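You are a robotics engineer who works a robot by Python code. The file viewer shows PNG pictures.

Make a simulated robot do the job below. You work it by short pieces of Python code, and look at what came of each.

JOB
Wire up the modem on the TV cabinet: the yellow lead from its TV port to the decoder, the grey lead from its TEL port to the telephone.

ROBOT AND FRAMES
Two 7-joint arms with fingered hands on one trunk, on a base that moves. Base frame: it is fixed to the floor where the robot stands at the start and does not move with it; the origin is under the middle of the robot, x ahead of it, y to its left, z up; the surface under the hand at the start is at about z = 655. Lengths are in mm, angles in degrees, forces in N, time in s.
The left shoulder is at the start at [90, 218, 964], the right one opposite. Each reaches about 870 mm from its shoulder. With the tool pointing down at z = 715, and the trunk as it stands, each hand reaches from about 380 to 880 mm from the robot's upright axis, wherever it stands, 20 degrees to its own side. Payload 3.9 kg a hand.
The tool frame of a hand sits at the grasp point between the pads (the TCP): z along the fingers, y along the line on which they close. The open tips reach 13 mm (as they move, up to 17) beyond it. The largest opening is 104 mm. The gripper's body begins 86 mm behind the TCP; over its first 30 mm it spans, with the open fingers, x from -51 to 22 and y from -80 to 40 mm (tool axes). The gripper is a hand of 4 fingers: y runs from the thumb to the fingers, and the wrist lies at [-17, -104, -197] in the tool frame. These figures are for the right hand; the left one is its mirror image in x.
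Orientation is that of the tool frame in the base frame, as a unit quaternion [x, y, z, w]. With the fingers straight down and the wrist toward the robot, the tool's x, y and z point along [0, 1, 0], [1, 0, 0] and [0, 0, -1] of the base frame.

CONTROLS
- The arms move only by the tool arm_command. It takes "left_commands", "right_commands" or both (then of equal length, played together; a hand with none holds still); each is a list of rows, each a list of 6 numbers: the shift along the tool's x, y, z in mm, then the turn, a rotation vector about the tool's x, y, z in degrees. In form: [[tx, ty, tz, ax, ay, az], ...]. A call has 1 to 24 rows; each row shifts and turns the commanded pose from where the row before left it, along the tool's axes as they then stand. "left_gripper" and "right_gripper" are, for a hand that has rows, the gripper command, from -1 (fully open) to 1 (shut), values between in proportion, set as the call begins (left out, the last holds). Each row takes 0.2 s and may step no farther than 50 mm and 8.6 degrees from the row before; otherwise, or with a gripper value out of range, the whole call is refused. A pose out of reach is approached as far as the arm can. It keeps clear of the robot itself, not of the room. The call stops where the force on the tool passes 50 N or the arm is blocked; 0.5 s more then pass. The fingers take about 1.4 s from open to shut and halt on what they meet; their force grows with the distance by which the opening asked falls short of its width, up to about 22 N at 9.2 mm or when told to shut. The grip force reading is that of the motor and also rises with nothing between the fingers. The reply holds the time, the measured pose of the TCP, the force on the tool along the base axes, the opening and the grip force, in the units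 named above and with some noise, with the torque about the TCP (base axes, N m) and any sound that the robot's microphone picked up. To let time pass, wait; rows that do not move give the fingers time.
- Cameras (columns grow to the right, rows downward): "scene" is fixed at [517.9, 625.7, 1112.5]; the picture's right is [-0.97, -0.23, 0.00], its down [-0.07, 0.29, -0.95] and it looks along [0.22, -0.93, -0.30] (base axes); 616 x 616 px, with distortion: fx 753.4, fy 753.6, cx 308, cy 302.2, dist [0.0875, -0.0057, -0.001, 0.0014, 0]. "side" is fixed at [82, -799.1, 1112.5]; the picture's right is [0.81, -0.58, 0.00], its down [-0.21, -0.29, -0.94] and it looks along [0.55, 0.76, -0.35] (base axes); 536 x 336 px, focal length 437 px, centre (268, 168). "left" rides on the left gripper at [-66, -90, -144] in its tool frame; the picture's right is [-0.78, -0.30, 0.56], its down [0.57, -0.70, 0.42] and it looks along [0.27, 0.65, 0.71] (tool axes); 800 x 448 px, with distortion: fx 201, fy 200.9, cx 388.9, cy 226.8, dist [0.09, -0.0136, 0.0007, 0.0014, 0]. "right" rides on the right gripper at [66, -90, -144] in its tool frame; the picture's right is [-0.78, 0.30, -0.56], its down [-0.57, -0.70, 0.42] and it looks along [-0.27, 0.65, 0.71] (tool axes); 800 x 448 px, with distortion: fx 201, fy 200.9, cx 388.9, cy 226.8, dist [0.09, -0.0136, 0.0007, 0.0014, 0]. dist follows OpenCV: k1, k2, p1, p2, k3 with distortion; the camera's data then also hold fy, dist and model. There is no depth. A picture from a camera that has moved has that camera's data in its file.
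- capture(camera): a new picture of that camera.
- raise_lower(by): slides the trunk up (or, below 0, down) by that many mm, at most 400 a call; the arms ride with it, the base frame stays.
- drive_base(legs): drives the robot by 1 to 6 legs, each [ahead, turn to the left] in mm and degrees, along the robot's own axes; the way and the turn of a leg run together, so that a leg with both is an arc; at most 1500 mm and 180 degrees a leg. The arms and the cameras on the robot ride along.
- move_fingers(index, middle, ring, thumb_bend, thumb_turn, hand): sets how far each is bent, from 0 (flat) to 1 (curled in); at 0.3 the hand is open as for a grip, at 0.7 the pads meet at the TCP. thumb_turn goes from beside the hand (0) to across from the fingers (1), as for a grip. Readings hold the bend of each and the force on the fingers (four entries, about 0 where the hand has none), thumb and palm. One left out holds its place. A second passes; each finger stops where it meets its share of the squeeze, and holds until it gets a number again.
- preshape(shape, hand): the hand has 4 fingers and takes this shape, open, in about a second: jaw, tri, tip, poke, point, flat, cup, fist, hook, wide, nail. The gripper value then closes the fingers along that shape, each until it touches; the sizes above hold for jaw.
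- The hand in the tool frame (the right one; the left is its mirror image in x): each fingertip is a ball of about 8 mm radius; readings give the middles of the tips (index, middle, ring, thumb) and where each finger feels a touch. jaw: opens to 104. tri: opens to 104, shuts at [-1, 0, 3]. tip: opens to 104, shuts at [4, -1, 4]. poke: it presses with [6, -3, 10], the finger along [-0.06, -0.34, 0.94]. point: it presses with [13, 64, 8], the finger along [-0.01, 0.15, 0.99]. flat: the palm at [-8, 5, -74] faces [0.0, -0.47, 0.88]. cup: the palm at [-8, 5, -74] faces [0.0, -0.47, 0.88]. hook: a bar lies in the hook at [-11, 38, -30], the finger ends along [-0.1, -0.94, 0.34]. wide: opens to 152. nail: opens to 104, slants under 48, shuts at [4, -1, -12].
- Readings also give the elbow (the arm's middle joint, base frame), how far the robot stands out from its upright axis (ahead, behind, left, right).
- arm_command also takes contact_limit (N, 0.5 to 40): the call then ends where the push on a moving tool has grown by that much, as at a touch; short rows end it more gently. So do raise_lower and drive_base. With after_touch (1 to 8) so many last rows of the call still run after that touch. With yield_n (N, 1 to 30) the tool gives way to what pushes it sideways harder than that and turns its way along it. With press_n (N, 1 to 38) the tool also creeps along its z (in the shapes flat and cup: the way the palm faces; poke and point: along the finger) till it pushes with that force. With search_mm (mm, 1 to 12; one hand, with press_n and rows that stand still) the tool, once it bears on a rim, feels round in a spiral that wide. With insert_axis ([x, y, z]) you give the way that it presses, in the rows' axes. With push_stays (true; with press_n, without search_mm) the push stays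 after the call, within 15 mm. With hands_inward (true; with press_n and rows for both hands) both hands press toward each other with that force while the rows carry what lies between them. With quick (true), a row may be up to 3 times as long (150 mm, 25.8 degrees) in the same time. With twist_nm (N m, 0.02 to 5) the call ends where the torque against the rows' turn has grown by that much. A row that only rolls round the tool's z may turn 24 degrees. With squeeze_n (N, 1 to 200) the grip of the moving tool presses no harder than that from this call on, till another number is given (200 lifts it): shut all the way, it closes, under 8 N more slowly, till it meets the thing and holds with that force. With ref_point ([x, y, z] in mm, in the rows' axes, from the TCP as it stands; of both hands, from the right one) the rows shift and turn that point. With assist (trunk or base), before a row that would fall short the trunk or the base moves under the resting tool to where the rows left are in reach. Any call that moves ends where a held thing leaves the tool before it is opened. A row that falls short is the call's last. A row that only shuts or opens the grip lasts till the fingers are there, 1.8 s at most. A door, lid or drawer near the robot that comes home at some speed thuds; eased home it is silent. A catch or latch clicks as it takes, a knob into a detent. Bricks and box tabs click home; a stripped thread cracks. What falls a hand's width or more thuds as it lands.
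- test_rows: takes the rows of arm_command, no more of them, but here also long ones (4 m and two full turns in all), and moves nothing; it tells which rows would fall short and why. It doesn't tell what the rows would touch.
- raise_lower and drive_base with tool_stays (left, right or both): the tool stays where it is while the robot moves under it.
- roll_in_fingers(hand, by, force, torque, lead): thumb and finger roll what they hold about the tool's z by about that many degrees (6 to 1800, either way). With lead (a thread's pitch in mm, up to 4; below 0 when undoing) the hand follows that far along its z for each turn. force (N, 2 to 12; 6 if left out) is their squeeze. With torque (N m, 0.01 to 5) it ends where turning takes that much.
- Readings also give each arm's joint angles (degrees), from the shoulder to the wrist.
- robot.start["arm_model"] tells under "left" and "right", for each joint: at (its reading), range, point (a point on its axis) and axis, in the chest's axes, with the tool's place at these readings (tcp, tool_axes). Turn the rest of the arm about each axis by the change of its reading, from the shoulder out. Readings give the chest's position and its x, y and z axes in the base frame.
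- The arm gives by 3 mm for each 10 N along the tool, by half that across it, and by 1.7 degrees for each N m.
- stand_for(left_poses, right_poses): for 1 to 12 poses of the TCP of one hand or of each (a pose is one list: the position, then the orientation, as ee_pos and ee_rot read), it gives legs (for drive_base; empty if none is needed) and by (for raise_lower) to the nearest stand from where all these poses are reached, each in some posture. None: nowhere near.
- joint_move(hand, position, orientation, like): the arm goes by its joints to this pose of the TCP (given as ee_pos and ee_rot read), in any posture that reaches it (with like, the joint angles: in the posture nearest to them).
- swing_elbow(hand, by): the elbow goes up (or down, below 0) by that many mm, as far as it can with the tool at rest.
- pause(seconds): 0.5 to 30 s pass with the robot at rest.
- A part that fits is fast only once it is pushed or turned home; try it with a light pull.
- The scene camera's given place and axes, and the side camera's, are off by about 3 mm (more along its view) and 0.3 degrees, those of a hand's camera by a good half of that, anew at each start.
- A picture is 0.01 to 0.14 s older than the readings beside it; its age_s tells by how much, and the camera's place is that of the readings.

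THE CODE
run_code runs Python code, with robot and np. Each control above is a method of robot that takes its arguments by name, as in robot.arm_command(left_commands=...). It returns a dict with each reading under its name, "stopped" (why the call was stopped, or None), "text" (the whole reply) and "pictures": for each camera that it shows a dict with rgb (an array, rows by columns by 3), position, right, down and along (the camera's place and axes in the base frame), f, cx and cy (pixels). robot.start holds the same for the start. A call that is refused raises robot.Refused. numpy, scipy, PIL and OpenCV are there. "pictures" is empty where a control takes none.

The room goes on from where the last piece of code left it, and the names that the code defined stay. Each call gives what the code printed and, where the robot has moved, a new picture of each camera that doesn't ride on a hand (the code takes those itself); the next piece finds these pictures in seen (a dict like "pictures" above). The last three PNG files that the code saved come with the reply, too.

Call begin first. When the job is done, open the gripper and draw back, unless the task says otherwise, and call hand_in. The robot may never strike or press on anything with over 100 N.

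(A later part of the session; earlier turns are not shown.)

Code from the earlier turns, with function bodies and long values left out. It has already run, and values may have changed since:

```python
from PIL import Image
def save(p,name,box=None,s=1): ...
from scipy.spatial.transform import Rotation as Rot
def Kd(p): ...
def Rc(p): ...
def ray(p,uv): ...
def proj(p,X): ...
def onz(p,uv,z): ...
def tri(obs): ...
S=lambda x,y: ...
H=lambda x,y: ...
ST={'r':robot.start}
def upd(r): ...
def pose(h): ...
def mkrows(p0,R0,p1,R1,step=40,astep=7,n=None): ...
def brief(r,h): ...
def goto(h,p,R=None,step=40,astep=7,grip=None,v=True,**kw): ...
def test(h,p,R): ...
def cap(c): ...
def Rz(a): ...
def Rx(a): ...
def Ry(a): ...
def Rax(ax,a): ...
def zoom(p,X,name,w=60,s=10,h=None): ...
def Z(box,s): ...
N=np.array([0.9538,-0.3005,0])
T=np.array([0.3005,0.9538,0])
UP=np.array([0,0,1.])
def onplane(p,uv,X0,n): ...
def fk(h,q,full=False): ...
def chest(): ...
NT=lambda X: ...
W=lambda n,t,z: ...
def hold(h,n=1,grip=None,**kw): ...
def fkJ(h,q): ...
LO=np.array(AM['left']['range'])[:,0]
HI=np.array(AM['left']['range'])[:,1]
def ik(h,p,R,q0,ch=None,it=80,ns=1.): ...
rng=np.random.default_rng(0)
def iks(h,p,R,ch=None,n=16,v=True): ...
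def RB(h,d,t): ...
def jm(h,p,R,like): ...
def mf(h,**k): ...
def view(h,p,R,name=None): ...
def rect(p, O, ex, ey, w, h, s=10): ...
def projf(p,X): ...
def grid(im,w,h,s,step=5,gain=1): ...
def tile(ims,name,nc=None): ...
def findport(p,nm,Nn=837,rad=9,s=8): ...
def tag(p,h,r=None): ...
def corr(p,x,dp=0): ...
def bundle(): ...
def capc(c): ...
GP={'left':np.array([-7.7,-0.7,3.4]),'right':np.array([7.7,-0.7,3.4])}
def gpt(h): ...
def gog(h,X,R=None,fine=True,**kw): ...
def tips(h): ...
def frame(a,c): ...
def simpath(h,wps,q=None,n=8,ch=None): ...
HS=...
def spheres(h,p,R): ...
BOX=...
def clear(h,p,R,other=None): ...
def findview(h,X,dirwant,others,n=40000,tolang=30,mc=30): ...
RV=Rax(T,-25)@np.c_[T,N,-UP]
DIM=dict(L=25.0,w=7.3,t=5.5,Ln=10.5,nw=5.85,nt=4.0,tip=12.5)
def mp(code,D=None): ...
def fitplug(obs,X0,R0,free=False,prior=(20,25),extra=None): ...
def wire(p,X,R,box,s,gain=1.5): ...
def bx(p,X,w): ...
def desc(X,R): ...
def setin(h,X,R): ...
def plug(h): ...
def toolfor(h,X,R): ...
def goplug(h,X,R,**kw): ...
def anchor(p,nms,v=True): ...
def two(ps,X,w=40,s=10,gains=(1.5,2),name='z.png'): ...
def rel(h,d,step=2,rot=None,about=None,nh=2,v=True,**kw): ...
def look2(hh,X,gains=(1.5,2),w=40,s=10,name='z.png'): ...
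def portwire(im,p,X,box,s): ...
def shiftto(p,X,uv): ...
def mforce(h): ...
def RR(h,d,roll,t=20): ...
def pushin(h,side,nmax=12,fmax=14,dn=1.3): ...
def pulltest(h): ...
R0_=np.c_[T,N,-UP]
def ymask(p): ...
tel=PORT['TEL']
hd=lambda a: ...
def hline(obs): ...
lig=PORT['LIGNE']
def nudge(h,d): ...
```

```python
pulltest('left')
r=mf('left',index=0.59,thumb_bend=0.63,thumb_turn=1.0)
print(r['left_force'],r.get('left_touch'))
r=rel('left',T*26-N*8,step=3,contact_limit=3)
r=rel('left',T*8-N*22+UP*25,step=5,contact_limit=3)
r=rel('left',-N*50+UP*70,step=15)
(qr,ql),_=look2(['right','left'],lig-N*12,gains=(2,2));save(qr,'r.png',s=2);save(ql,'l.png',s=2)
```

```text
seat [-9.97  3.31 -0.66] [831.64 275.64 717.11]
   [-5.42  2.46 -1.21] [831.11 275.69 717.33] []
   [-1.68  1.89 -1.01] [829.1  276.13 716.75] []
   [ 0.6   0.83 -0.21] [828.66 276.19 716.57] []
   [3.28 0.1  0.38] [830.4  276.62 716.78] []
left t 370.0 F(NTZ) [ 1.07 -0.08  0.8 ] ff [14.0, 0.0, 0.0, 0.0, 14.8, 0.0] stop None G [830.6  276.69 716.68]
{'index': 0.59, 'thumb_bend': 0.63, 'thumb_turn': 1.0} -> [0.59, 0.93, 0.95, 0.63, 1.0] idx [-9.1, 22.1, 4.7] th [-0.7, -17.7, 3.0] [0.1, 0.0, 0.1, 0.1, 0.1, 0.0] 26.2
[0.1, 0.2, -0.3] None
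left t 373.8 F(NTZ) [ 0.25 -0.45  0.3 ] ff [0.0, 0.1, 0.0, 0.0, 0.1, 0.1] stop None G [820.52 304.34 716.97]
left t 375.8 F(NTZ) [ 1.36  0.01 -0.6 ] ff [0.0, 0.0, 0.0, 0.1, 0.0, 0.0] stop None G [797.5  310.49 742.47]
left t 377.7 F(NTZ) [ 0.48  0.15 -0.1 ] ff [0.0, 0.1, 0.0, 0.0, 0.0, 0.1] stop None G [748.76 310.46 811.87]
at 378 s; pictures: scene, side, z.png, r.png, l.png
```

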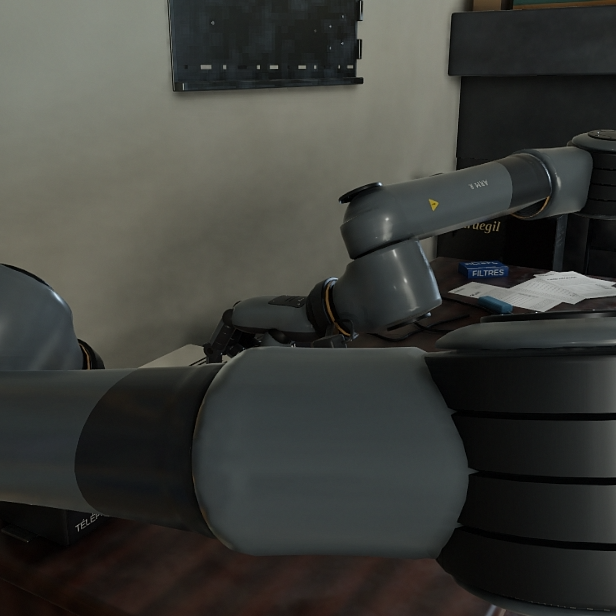

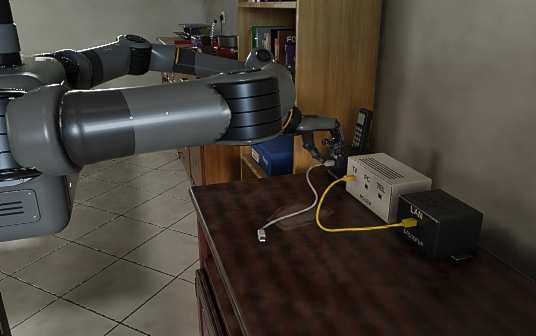

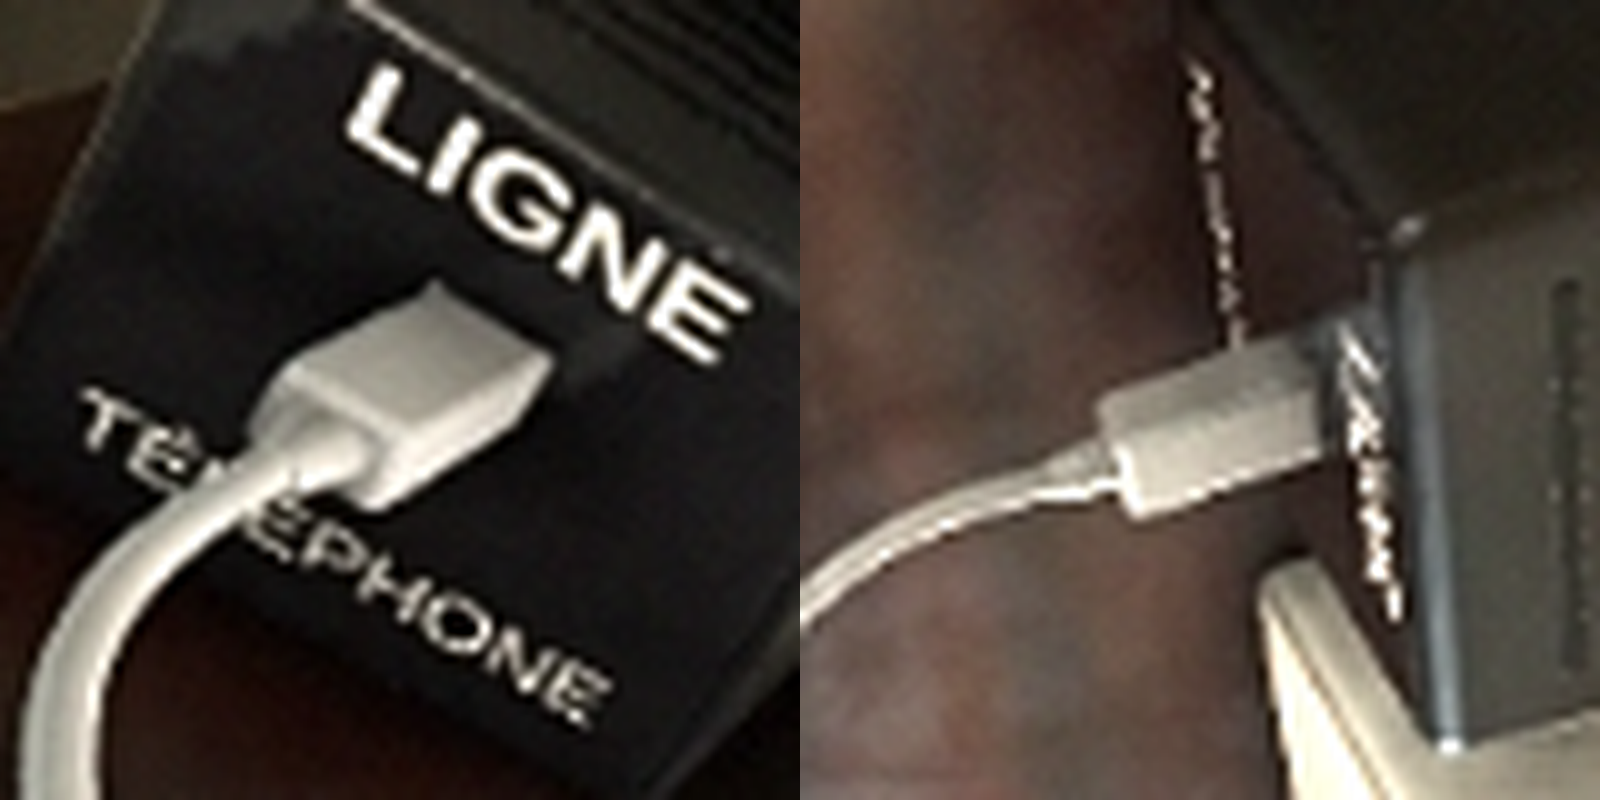

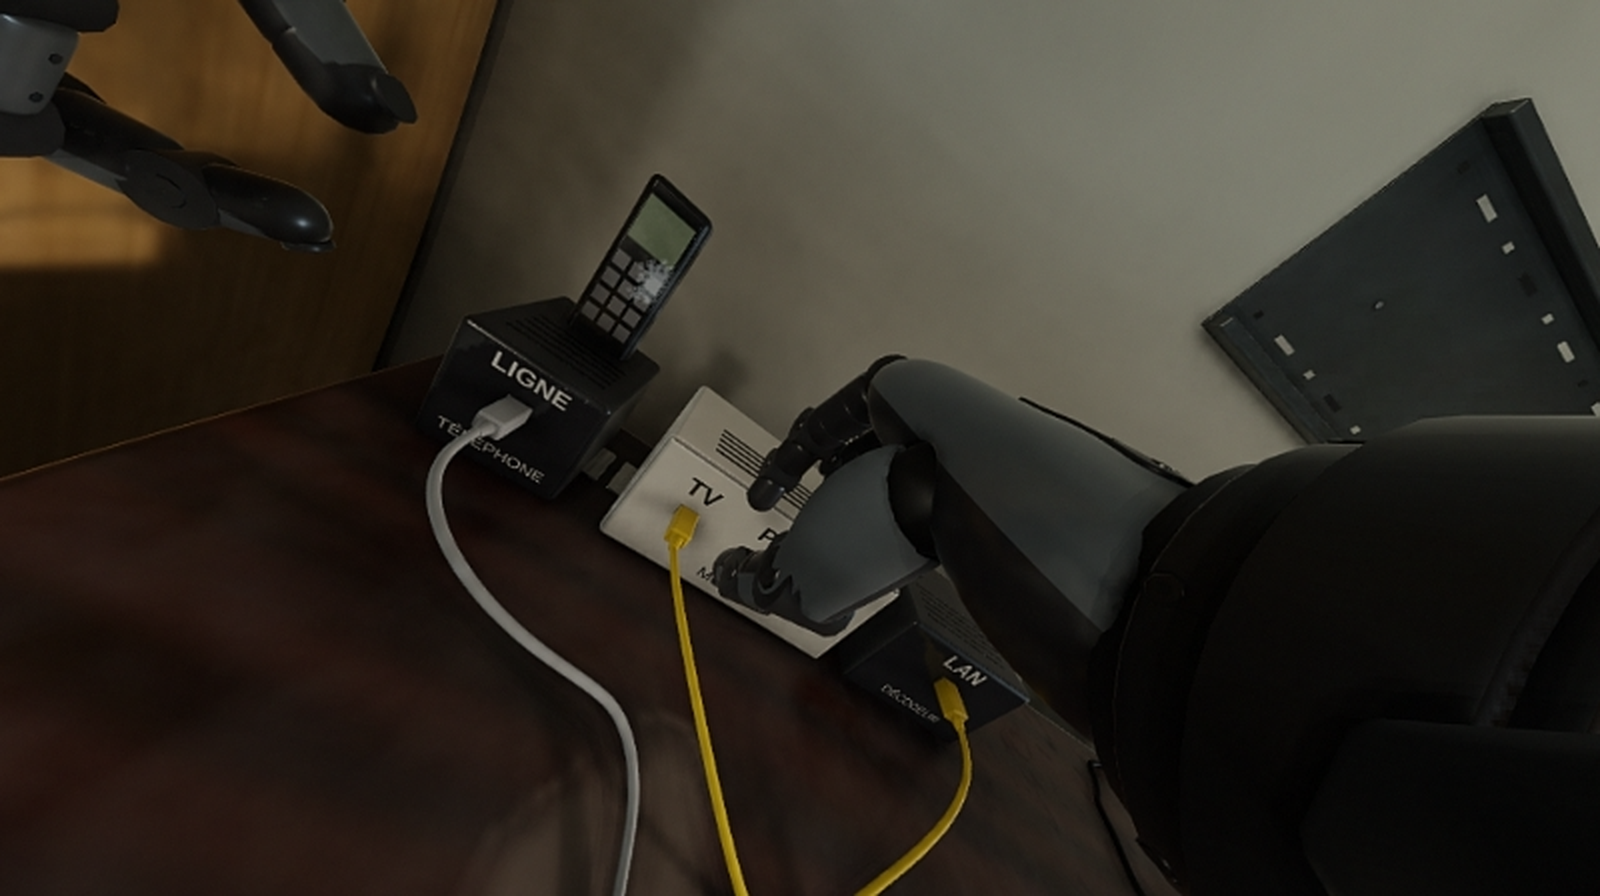

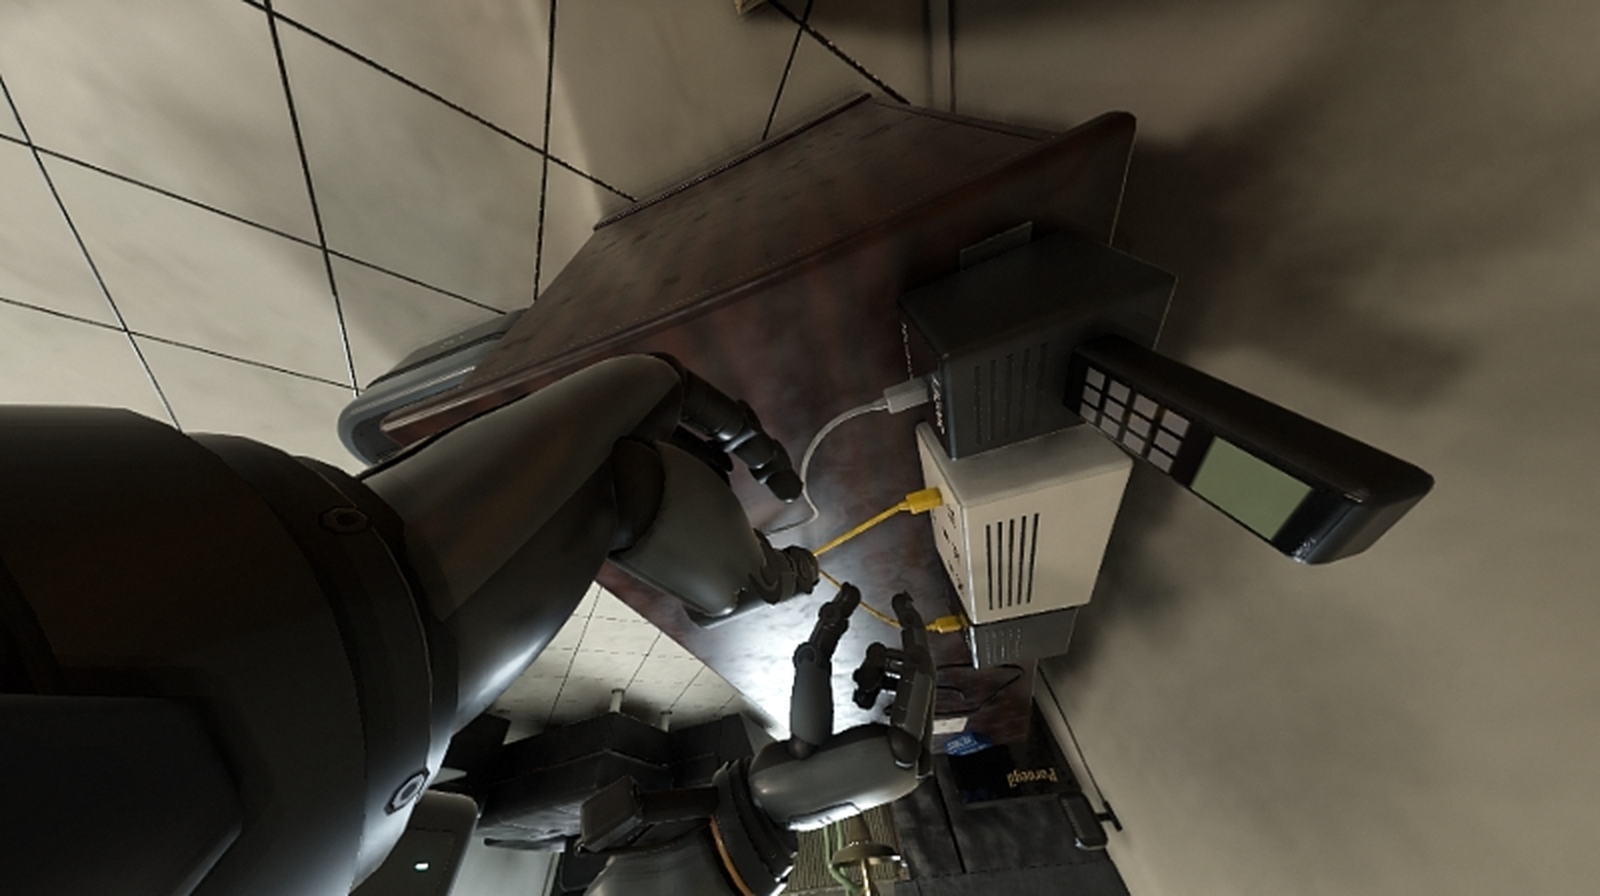

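```python
r=gog('left',W(700,310,900),Rot.from_matrix(np.array([pose('left')[1],RV])).mean().as_matrix(),fine=False)
r=gog('left',W(700,300,960),RV,fine=False)
s=capc('side');g=onz(s,(262,236),661);print(NT(g))
r=gog('right',g+N*95-T*60+UP*85,R0_,step=25);print(r['right_joint angles'])
qr=capc('right');save(qr,'r.png',s=2);s=capc('scene')
tile([grid(rect(qr,[*g[:2],666.2],-T,N,50,50,8),50,50,8,gain=1.3)],'z.png')
zr,zs=two([qr,s],g,w=40,s=10,gains=(1.3,1.8),name='z2.png');
```

```text
left t 380.4 pos [757.3, 93.8, 901.1] F [-1.1, -0.5, -0.4] T [-0.01, 0.03, 0.0] open 25.3 gf 0.0 stop None
  G [760.59  86.06 901.86] NT [699.59 310.64 901.86]
left t 383.1 pos [761.7, 82.5, 962.5] F [-0.9, -0.1, -0.7] T [0.0, 0.0, -0.03] open 25.3 gf 0.0 stop None
  G [760.14  74.92 959.11] NT [702.51 299.88 959.11]
[554.83  26.75 661.  ]
right t 386.8 pos [608.1, -236.2, 747.7] F [0.1, 0.0, 0.2] T [0.0, -0.02, -0.03] open 24.0 gf 0.0 stop None
  G [ 609.74 -228.62  744.34] NT [650.27 -34.84 744.34]
[82.9, 67.5, -76.0, 108.1, -115.8, 66.7, -113.8]
at 387 s; pictures: scene, side, r.png, z.png, z2.png
```

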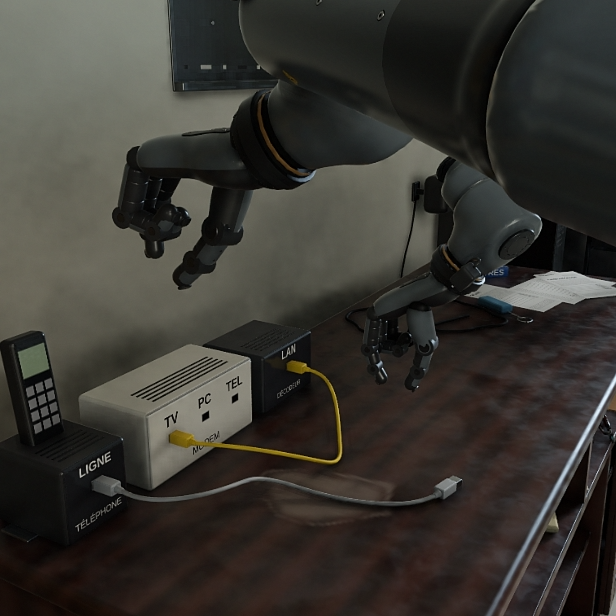

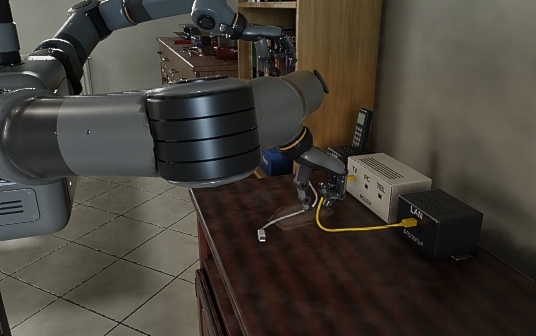

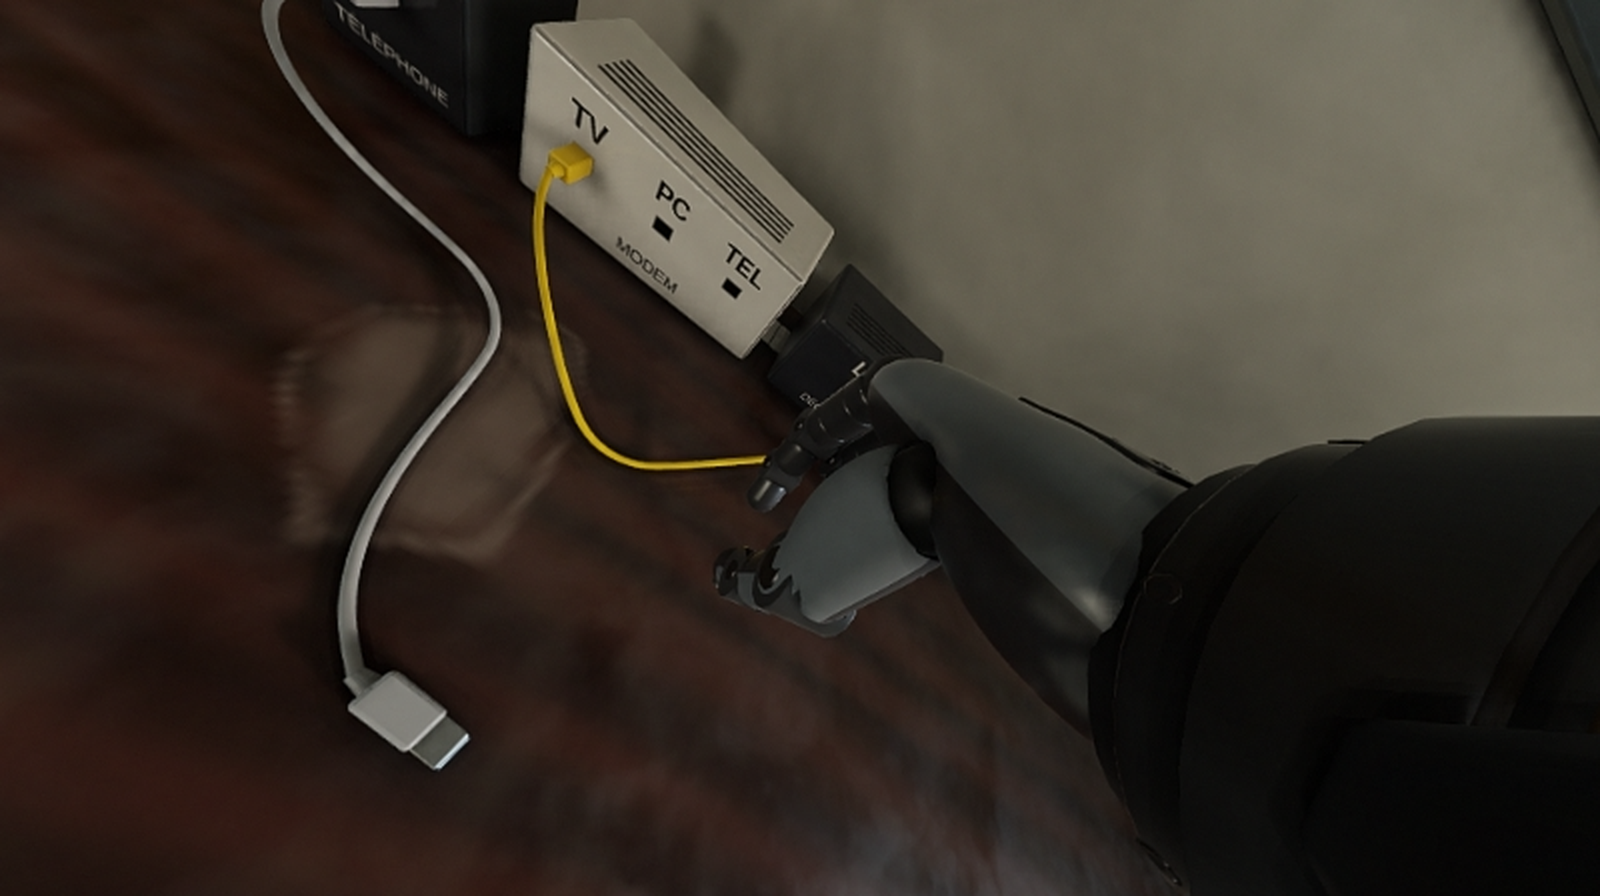

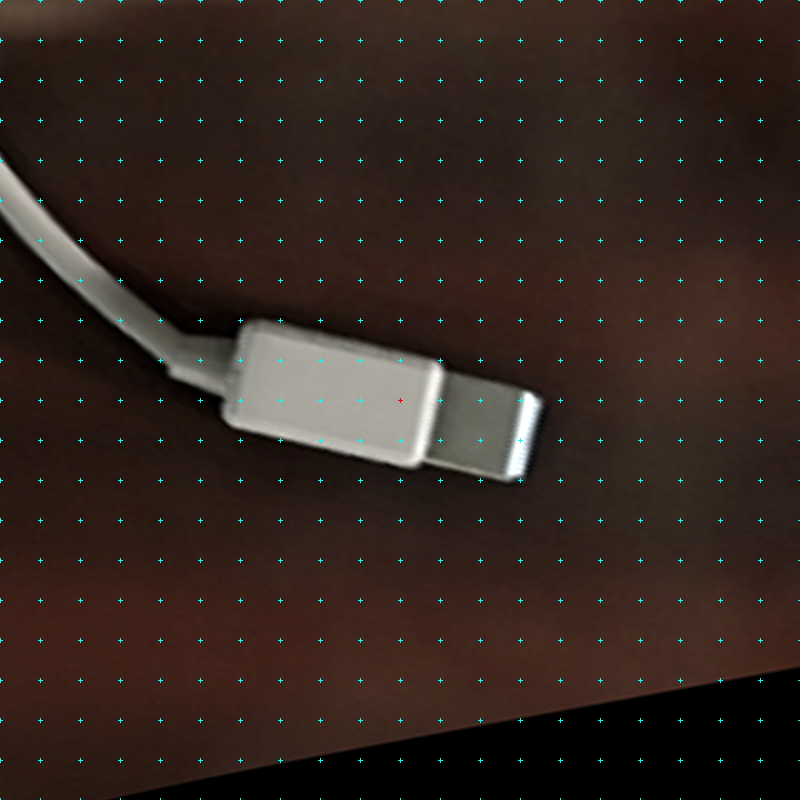

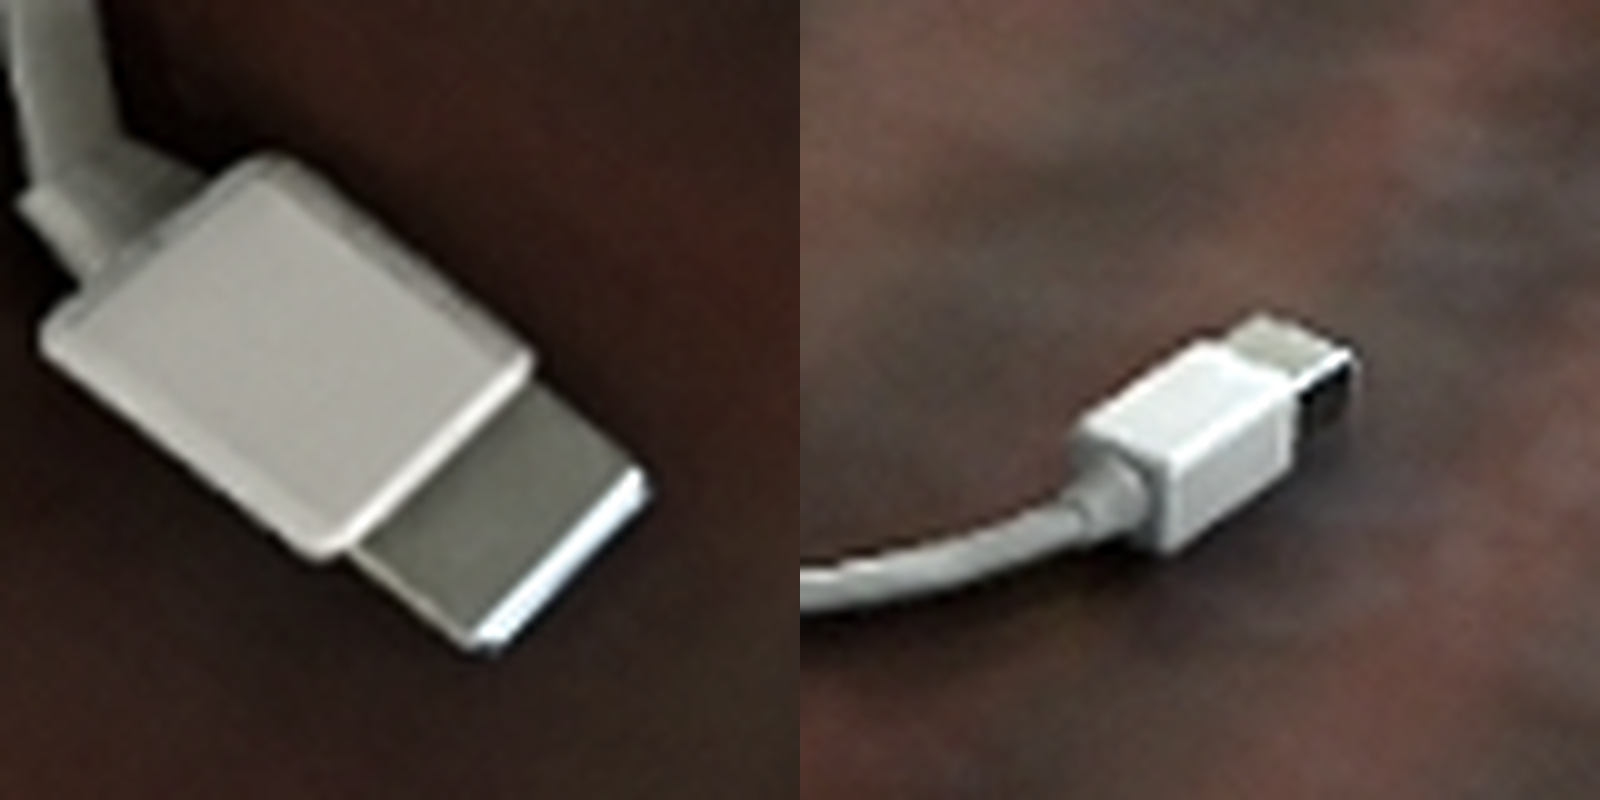

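```python
d4=-0.976*T-0.217*N;d4/=np.linalg.norm(d4)
G4=W(555.6,35.0,664)
GN={'right':np.array([4.5,-1,-12.5]),'left':np.array([-4.5,-1,-12.5])}
def RN(h,d):return RB(h,Rz(-13 if h=='right' else 13)@d,0)
for h,cands in [('right',[(87,62),(150,62),(150,150),(150,220),(130,220)]),('left',[(150,62),(150,-50),(150,-130)])]:
  for nb,tb in cands:
    for zc in (950,1050):
        ch=(W(nb,tb,zc),Rz(-17.5));out=[]
        for X,d,q0 in [(G4,d4,[95,35,-105,60,-45,100,50] if h=='right' else [110,40,-105,100,-120,50,-50]),(tel-N*17+UP*3,N,[95,25,-105,50,-90,95,-20])]:
            R=RN(h,d);q,e,m,el=ik(h,X-R@GN[h],R,q0,ch,it=60);out.append((q.round().tolist(),round(e,1),round(m)))
        print(h,nb,tb,zc,out)
```

```text
right 87 62 950 [([79.0, 39.0, -92.0, 72.0, -51.0, 82.0, 64.0], np.float64(0.0), 33), ([91.0, -4.0, -30.0, 2.0, -164.0, 102.0, -60.0], np.float64(72.2), 0)]
right 87 62 1050 [([69.0, 31.0, -90.0, 60.0, -58.0, 80.0, 58.0], np.float64(0.0), 35), ([72.0, -1.0, -28.0, 22.0, -164.0, 103.0, -54.0], np.float64(105.2), 0)]
right 150 62 950 [([77.0, 46.0, -90.0, 88.0, -55.0, 77.0, 72.0], np.float64(0.0), 38), ([94.0, -8.0, -46.0, 2.0, -148.0, 103.0, -59.0], np.float64(47.8), 0)]
right 150 62 1050 [([66.0, 38.0, -89.0, 78.0, -63.0, 74.0, 67.0], np.float64(0.0), 41), ([75.0, 1.0, -48.0, 22.0, -151.0, 104.0, -49.0], np.float64(39.2), 11)]
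right 150 150 950 [([73.0, 60.0, -90.0, 94.0, -56.0, 80.0, 65.0], np.float64(0.0), 35), ([92.0, 11.0, -100.0, 18.0, -94.0, 104.0, -56.0], np.float64(0.0), 11)]
right 150 150 1050 [([62.0, 51.0, -89.0, 84.0, -63.0, 76.0, 60.0], np.float64(0.0), 39), ([81.0, 0.0, -75.0, 3.0, -123.0, 95.0, -58.0], np.float64(8.3), 1)]
right 150 220 950 [([71.0, 69.0, -90.0, 96.0, -57.0, 83.0, 57.0], np.float64(0.0), 32), ([93.0, 25.0, -105.0, 35.0, -90.0, 100.0, -53.0], np.float64(0.0), 15)]
right 150 220 1050 [([60.0, 61.0, -88.0, 86.0, -63.0, 78.0, 52.0], np.float64(0.0), 37), ([81.0, 15.0, -98.0, 18.0, -100.0, 94.0, -56.0], np.float64(0.0), 16)]
right 130 220 950 [([72.0, 67.0, -91.0, 91.0, -55.0, 84.0, 55.0], np.float64(0.0), 31), ([90.0, 18.0, -100.0, 19.0, -96.0, 101.0, -61.0], np.float64(0.0), 14)]
right 130 220 1050 [([61.0, 58.0, -89.0, 81.0, -62.0, 79.0, 50.0], np.float64(0.0), 36), ([80.0, 6.0, -72.0, 2.0, -127.0, 91.0, -65.0], np.float64(11.1), 0)]
left 150 62 950 [([108.0, 35.0, -106.0, 120.0, -122.0, 69.0, -61.0], np.float64(0.0), 24), ([85.0, 0.0, -47.0, 22.0, -147.0, 112.0, -49.0], np.float64(39.3), 3)]
left 150 62 1050 [([99.0, 23.0, -114.0, 110.0, -134.0, 66.0, -52.0], np.float64(0.0), 30), ([83.0, -10.0, -46.0, 2.0, -152.0, 97.0, -51.0], np.float64(52.1), 0)]
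left 150 -50 950 [([92.0, 64.0, -101.0, 135.0, -135.0, 70.0, -75.0], np.float64(0.0), 9), ([91.0, 4.0, -94.0, 8.0, -100.0, 105.0, -59.0], np.float64(0.0), 6)]
left 150 -50 1050 [([83.0, 52.0, -109.0, 125.0, -150.0, 68.0, -66.0], np.float64(0.0), 14), ([80.0, 1.0, -61.0, 7.0, -137.0, 97.0, -56.0], np.float64(12.3), 5)]
left 150 -130 950 [([71.0, 87.0, -85.0, 140.0, -138.0, 63.0, -94.0], np.float64(0.0), 4), ([93.0, 24.0, -105.0, 34.0, -90.0, 100.0, -53.0], np.float64(0.0), 15)]
left 150 -130 1050 [([57.0, 75.0, -87.0, 131.0, -156.0, 61.0, -88.0], np.float64(0.0), 8), ([81.0, 13.0, -97.0, 16.0, -101.0, 94.0, -57.0], np.float64(0.0), 14)]
at 387 s; pictures: none, as the robot has not moved
```

```python
r=gog('right',W(600,-120,880),RR('right',N,10),fine=False)
simpath('left',[(W(560,270,900),RV)])
r=gog('left',W(560,270,900),RV,fine=False)
print(r['stands out'],r['left_joint angles'],r['right_joint angles'])
r=upd(robot.drive_base(legs=[[-60,0],[0,-50],[-210,0],[0,50],[170,0]]))
print(r['stopped'],r['robot x, y, heading'],NT(r['chest position']),NT(gpt('left')),NT(gpt('right')),[l for l in r['text'].split('\n') if 'heard' in l or 'bump' in l])
```

```text
right t 390.1 pos [528.2, -291.3, 883.9] F [0.7, -0.3, 0.5] T [-0.01, -0.02, 0.01] open 24.0 gf 0.1 stop None
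  G [ 536.43 -293.13  883.47] NT [ 599.74 -118.39  883.47]
[  95.  116.  -72.  142. -113.   54. -116.] minmargin 2 err 0.0 elbow [ 158.  553. 1059.] wrist [ 382.  294. 1037.]
left t 391.4 pos [616.3, 98.5, 902.6] F [0.7, 0.3, 0.7] T [-0.02, 0.01, -0.01] open 25.3 gf 0.0 stop None
  G [614.73  90.92 899.23] NT [559.01 271.44 899.23]
[531.0, 238.0, 570.0, 487.0] [103.5, 117.4, -81.0, 143.2, -113.6, 53.9, -116.5] [101.1, 73.1, -76.9, 110.7, -96.4, 108.6, -27.6]
None [127.3, 189.0, -17.1] [ 67.21 221.96 943.8 ] [539.76 432.2  896.14] [579.81  42.38 880.7 ] []
at 399 s; pictures: scene, side
```

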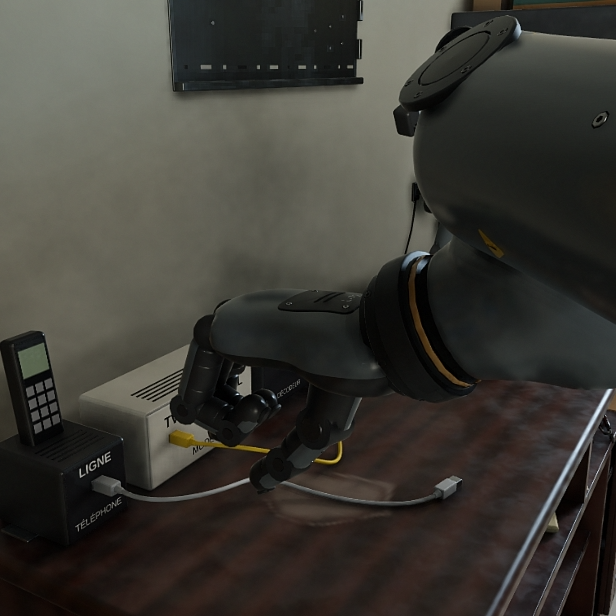

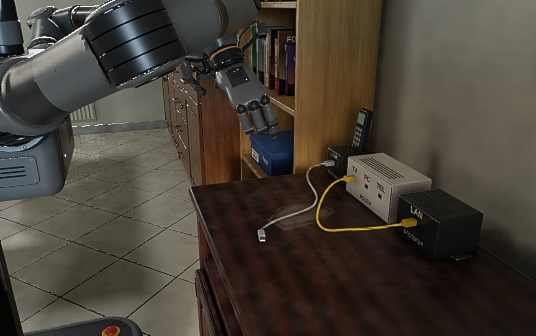

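```python
import inspect
print(GP,GN)
print(NT(gpt('left')),NT(gpt('right')))
```

```text
{'left': array([-7.7, -0.7,  3.4]), 'right': array([ 7.7, -0.7,  3.4])} {'right': array([  4.5,  -1. , -12.5]), 'left': array([ -4.5,  -1. , -12.5])}
[539.76 432.2  896.14] [579.81  42.38 880.7 ]
at 399 s; pictures: none, as the robot has not moved
```

```python
print(DIM,BOX)
ps=[capc(c) for c in ['scene','side','left','right']]
Image.fromarray(ps[0]['rgb']).save('a.png');Image.fromarray(ps[2]['rgb']).save('b.png');Image.fromarray(ps[3]['rgb']).save('c.png')
```

```text
{'L': 24.8, 'w': 6.25, 't': 5.1, 'Ln': 11.4, 'nw': 5.8, 'nt': 3.85, 'tip': 13.2} [((838, 0, 600), (935, 200, 749)), ((838, -145, 600), (935, -28, 738)), ((838, 230, 600), (950, 325, 738)), ((875, 245, 600), (950, 305, 855)), ((800, 485, 0), (1200, 1200, 2000)), ((1070, -2000, 0), (1200, 2000, 2000))]
at 399 s; pictures: a.png, b.png, c.png
```

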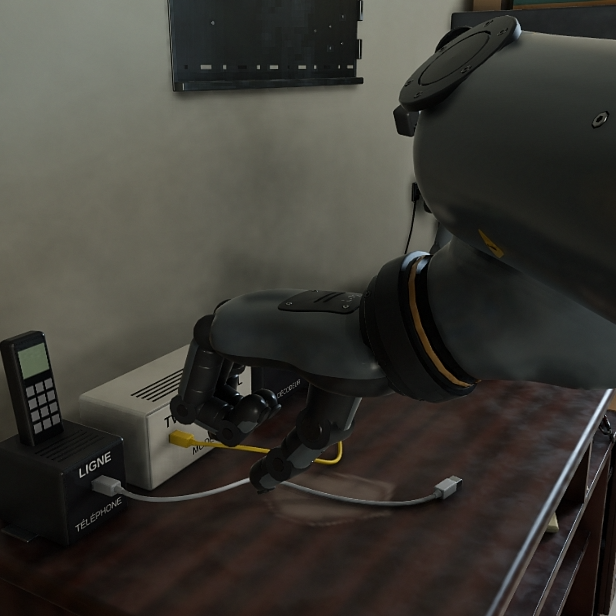

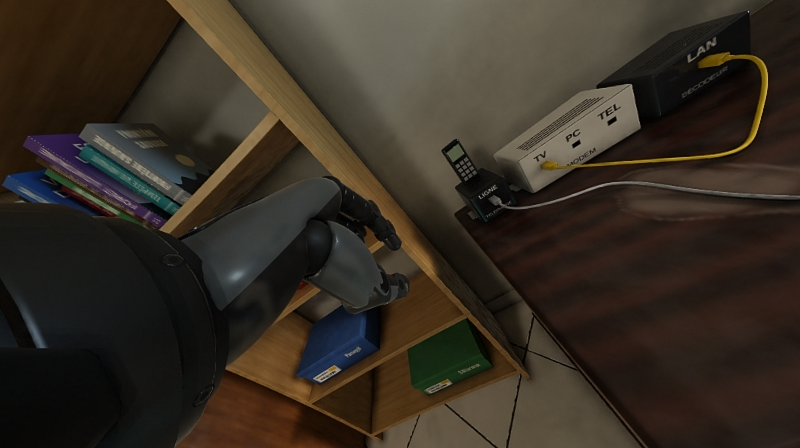

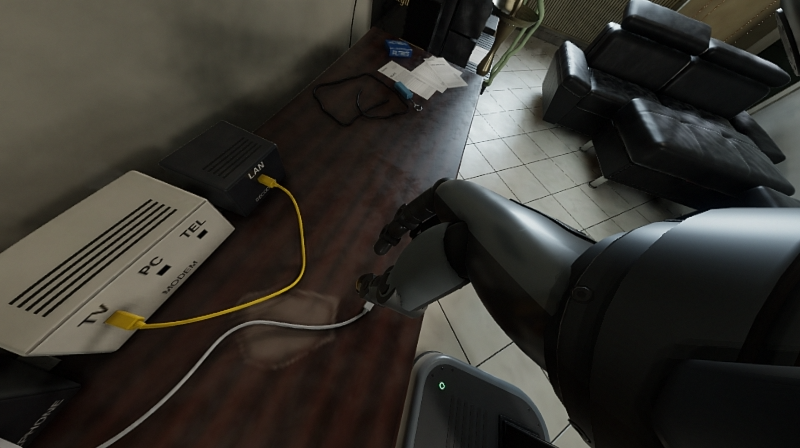

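```python
print([l for l in ST['r']['text'].split('\n') if 'stand' in l or 'base' in l][:6])
r=upd(robot.drive_base(legs=[[80,0]],contact_limit=8))
print(r['text'])
c,Rc=chest();print(NT(c),np.degrees(np.arctan2(Rc[1,0],Rc[0,0])))
print(NT(gpt('left')),NT(gpt('right')))
ps=[capc(c) for c in ['left','right']]
Image.fromarray(ps[0]['rgb']).save('b.png');Image.fromarray(ps[1]['rgb']).save('c.png')
```

```text
['stands out: [535.0, 243.0, 570.0, 487.0]']
clock: 401.1
left_ee_pos: [718.6, 234.6, 901.6]
left_ee_rot: [0.789, 0.575, 0.125, 0.176]
left_force: [0.2, -0.1, -0.1]
left_torque: [-0.01, 0.02, 0.03]
left_opening: 25.3
left_grip_force: 0.1
left_shape: fingers
left_bend: [0.59, 0.93, 0.95, 0.63, 1.0]
left_finger forces: [0.0, 0.1, 0.0, 0.0, 0.0, 0.0]
left_fingertips: [[-8.8, 21.6, 3.6], [11.6, -3.5, -45.7], [29.8, -7.3, -54.1], [-0.7, -17.7, 3.0]]
left_joint angles: [103.3, 117.3, -80.7, 142.8, -113.0, 53.9, -117.0]
left_elbow: [414.8, 618.4, 1053.2]
right_ee_pos: [631.5, -156.2, 882.2]
right_ee_rot: [0.967, -0.166, 0.183, -0.056]
right_force: [-0.1, -0.3, 0.3]
right_torque: [0.02, 0.04, -0.01]
right_opening: 24.0
right_grip_force: 0.0
right_shape: fingers
right_bend: [0.62, 0.93, 0.95, 0.6, 0.96]
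right_finger forces: [0.0, 0.1, 0.0, 0.0, 0.0, 0.0]
right_fingertips: [[7.8, 18.2, 3.9], [-10.2, -4.1, -45.0], [-30.7, -7.3, -54.7], [7.8, -21.3, 3.0]]
right_joint angles: [101.0, 73.0, -76.8, 110.6, -96.3, 108.7, -27.7]
right_elbow: [338.3, -308.7, 1071.7]
trunk travel left (down, up): [-397.0, 543.0]
robot x, y, heading: [202.0, 169.3, -17.4]
stands out: [532.0, 244.0, 570.0, 487.0]
chest position: [204.0, 168.4, 944.1]
chest axes: [[0.9547, -0.2975, -0.0009], [0.2975, 0.9547, 0.0], [0.0009, -0.0002, 1.0]]
stops so far: 1
[143.97 221.92 944.1 ] -17.307880944839507
[615.65 431.98 898.26] [657.66  41.53 881.75]
Traceback (most recent call last):
  File "code82", line 6, in <module>
    ps=[capc(c) for c in ['left','right']]
        ~~~~^^^
  File "code16", line 4, in capc
    p=cap(c);q=corr(p,CO[c]);q['raw']=p;q['hand']=c
               ~~~~^^^^^^^^^
  File "code15", line 24, in corr
    R=Rc(p);q=dict(p);q['position']=np.array(p['position'])+R@x[:3]+dp;R2=R@Rot.from_rotvec(np.radians(x[3:6])).as_matrix()
TypeError: 'numpy.ndarray' object is not callable
at 401 s; pictures: scene, side
```

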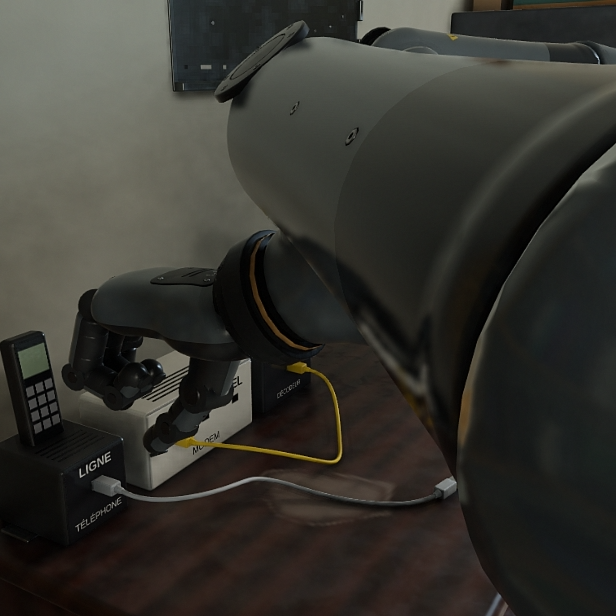

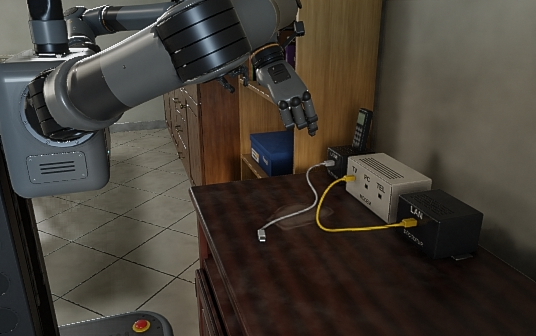

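```python
def Rc(p):
    M=np.array([p['right'],p['down'],p['along']],float).T
    U,_,V=np.linalg.svd(M); return U@V
print(HS.round()); print(RV.round(2)); print(LO,HI)
for nm,X,R in [('pick',G4,RN('right',d4)),('tel',W(837.8-17,41.8,705.6),RN('right',N))]:
    p=X-R@GN['right'];print(nm);iks('right',p,R)
```

```text
[[   8.    0.    3.   14.]
 [  10.   35.  -15.   14.]
 [  12.   46.  -38.   14.]
 [  12.   35.  -78.   16.]
 [ -11.   30.  -33.   14.]
 [ -35.   30.  -36.   14.]
 [ -35.   30.  -75.   16.]
 [   8.  -25.  -20.   14.]
 [   5.  -38.  -45.   17.]
 [   0.  -35.  -80.   22.]
 [ -14.    0. -100.   38.]
 [ -14.  -35. -120.   38.]
 [ -17.  -70. -155.   42.]
 [ -17. -104. -197.   58.]
 [  66.  -90. -144.   26.]
 [  35.  -90. -160.   25.]]
[[ 0.3   0.86  0.4 ]
 [ 0.95 -0.27 -0.13]
 [ 0.    0.42 -0.91]]
[ -66.  -23. -147.    2. -164. -115. -172.] [170. 147. 147. 144. 164. 115. 172.]
pick
   [ 72.  70. -90.  95. -56.  84.  56.] margin 31 elbow NT [ 425. -216.  960.]
   [  60.   70.  -65.  114.  120.  -89. -100.] margin 26 elbow NT [ 410. -226.  932.]
tel
   [  95.   28. -105.   58.   94.  -99.  148.] margin 16 elbow NT [524. -13. 987.]
   [  93.   24. -104.   32.  -91.  100.  -55.] margin 15 elbow NT [526.   1. 974.]
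   [  69.  -13.   29.   33.  -56. -109.  109.] margin 6 elbow NT [484. 110. 854.]
   [  76.  -18.   56.   32.  -80. -103.  107.] margin 5 elbow NT [482. 129. 872.]
at 401 s; pictures: none, as the robot has not moved
```

```python
pl=capc('left');pT,RT=pose('left')
CAML=(RT.T@(np.array(pl['position'])-pT),RT.T@Rc(pl));print(CAML)
def armsph(h,q):
    c,Rch=chest();t,Rt,J,pts=fkJ(h,q);P=c+pts@Rch.T
    X=[];rad=[]
    for a,b,r0,r1 in[(P[1],P[3],65,65),(P[3],P[5],62,52)]:
        for s in np.linspace(0,1,7):X.append(a+(b-a)*s);rad.append(r0+(r1-r0)*s)
    Xh,rh=spheres(h,c+Rch@t,Rch@Rt)
    return np.r_[np.array(X),Xh],np.r_[rad,rh]
def envclear(X,rad):
    Y=np.c_[X@N,X@T,X[:,2]]
    bx_=BOX+[((425,-1500,0),(1100,358,655))]
    return min((np.linalg.norm(np.maximum(np.maximum(np.array(a)-Y,Y-np.array(b)),0),axis=1)-rad).min() for a,b in bx_)
def sphclear(A,B):return (np.linalg.norm(A[0][:,None]-B[0][None],axis=2)-A[1][:,None]-B[1][None]).min()
def segclear(a,b,S):
    d=b-a;t=np.clip((S[0]-a)@d/(d@d),0,1);return (np.linalg.norm(S[0]-(a+t[:,None]*d),axis=1)-S[1]).min()
def vcam(p,R):
    q=dict(pl);q['position']=p+R@CAML[0];q['right'],q['down'],q['along']=(R@CAML[1]).T;return q
def viewsearch(Cam,X,others,q0,n=300,uvs=((470,720),(70,330)),minc=30):
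    out=[];K,_=Kd(pl)
    for i in range(n):
        uv=np.array([rng.uniform(*uvs[0]),rng.uniform(*uvs[1])])
        o,v=ray(pl,uv);vt=RT.T@v
        w=(X-Cam)/np.linalg.norm(X-Cam)
        R=Rot.align_vectors([w],[vt])[0].as_matrix();R=Rax(w,rng.uniform(-180,180))@R
        p=Cam-R@CAML[0];S=spheres('left',p,R)
        if envclear(*S)<minc or min(sphclear(S,o) for o in others)<minc:continue
        q,e,m,el=ik('left',p,R,q0,it=40)
        if e>1 or m<8:continue
        A=armsph('left',q);ce=envclear(*A);ca=min(sphclear(A,o) for o in others)
        if ce<minc or ca<minc:continue
        sc=segclear(np.array([517.9,625.7,1112.5]),X,A)
        out.append((m,ce,ca,sc,uv,p,R,q,el))
    out.sort(key=lambda o:-(min(o[0],25)+0.3*min(o[1],o[2],60)+0.2*min(o[3],40)))
    for o in out[:6]:print('m',round(o[0]),'env',round(o[1]),'arm',round(o[2]),'scene',round(o[3]),'uv',o[4].round(),'tcp',NT(o[5]).round(),'z',NT(o[6][:,2]).round(2),'y',NT(o[6][:,1]).round(2),o[7].round(),'el',NT(o[8]).round())
    return out
qL=np.array(ST['r']['left_joint angles'])
Rp=RN('right',d4);qp=ik('right',G4-Rp@GN['right'],Rp,[72,70,-90,95,-56,84,56])[0]
Rt_=RN('right',N);XT=W(837.8-17,41.8,705.6);qt=ik('right',XT-Rt_@GN['right'],Rt_,[93,24,-104,32,-91,100,-55])[0]
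XT2=XT-N*50;qt2=ik('right',XT2-Rt_@GN['right'],Rt_,qt)[0]
Ap=armsph('right',qp);At=armsph('right',qt);At2=armsph('right',qt2)
print('pick view');o1=viewsearch(W(480,150,760),G4,[Ap],qL,n=600)
print('tel view');o2=viewsearch(W(690,50,790),W(830,41.8,705.6),[At,At2],qL,n=600,minc=20)
```

```text
(array([ -64.67,  -91.2 , -142.34]), array([[-0.77,  0.58,  0.27],
       [-0.3 , -0.7 ,  0.65],
       [ 0.56,  0.42,  0.71]]))
pick view
m 28 env 58 arm 51 scene -28 uv [678. 169.] tcp [443. -27. 760.] z [ 0.44 -0.9   0.02] y [-0.71 -0.37 -0.6 ] [  54.   29.  -71.  116. -115.   26.   53.] el [468. 521. 805.]
m 29 env 63 arm 50 scene -40 uv [696. 199.] tcp [442. -27. 759.] z [ 0.44 -0.9  -0.05] y [-0.77 -0.35 -0.54] [  65.   31.  -77.  115. -107.   20.   60.] el [494. 517. 855.]
m 29 env 49 arm 45 scene -34 uv [657. 197.] tcp [446. -27. 749.] z [ 0.46 -0.89 -0.06] y [-0.73 -0.34 -0.6 ] [  59.   29.  -73.  115. -115.   28.   60.] el [482. 514. 825.]
m 30 env 40 arm 45 scene -37 uv [663. 232.] tcp [436. -24. 733.] z [ 0.41 -0.9  -0.16] y [-0.76 -0.24 -0.61] [  73.   30.  -82.  114. -107.   22.   63.] el [509. 500. 890.]
m 26 env 35 arm 56 scene -32 uv [676.  84.] tcp [408. -14. 738.] z [ 0.19 -0.97  0.15] y [-0.49 -0.23 -0.84] [  89.   30. -109.  118.  -62.  -13.   -5.] el [521. 482. 961.]
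m 28 env 41 arm 52 scene -42 uv [677. 201.] tcp [429. -22. 735.] z [ 0.37 -0.93 -0.08] y [-0.71 -0.22 -0.67] [  71.   31.  -83.  116. -109.   21.   58.] el [506. 506. 884.]
tel view
at 401 s; pictures: none, as the robot has not moved
```

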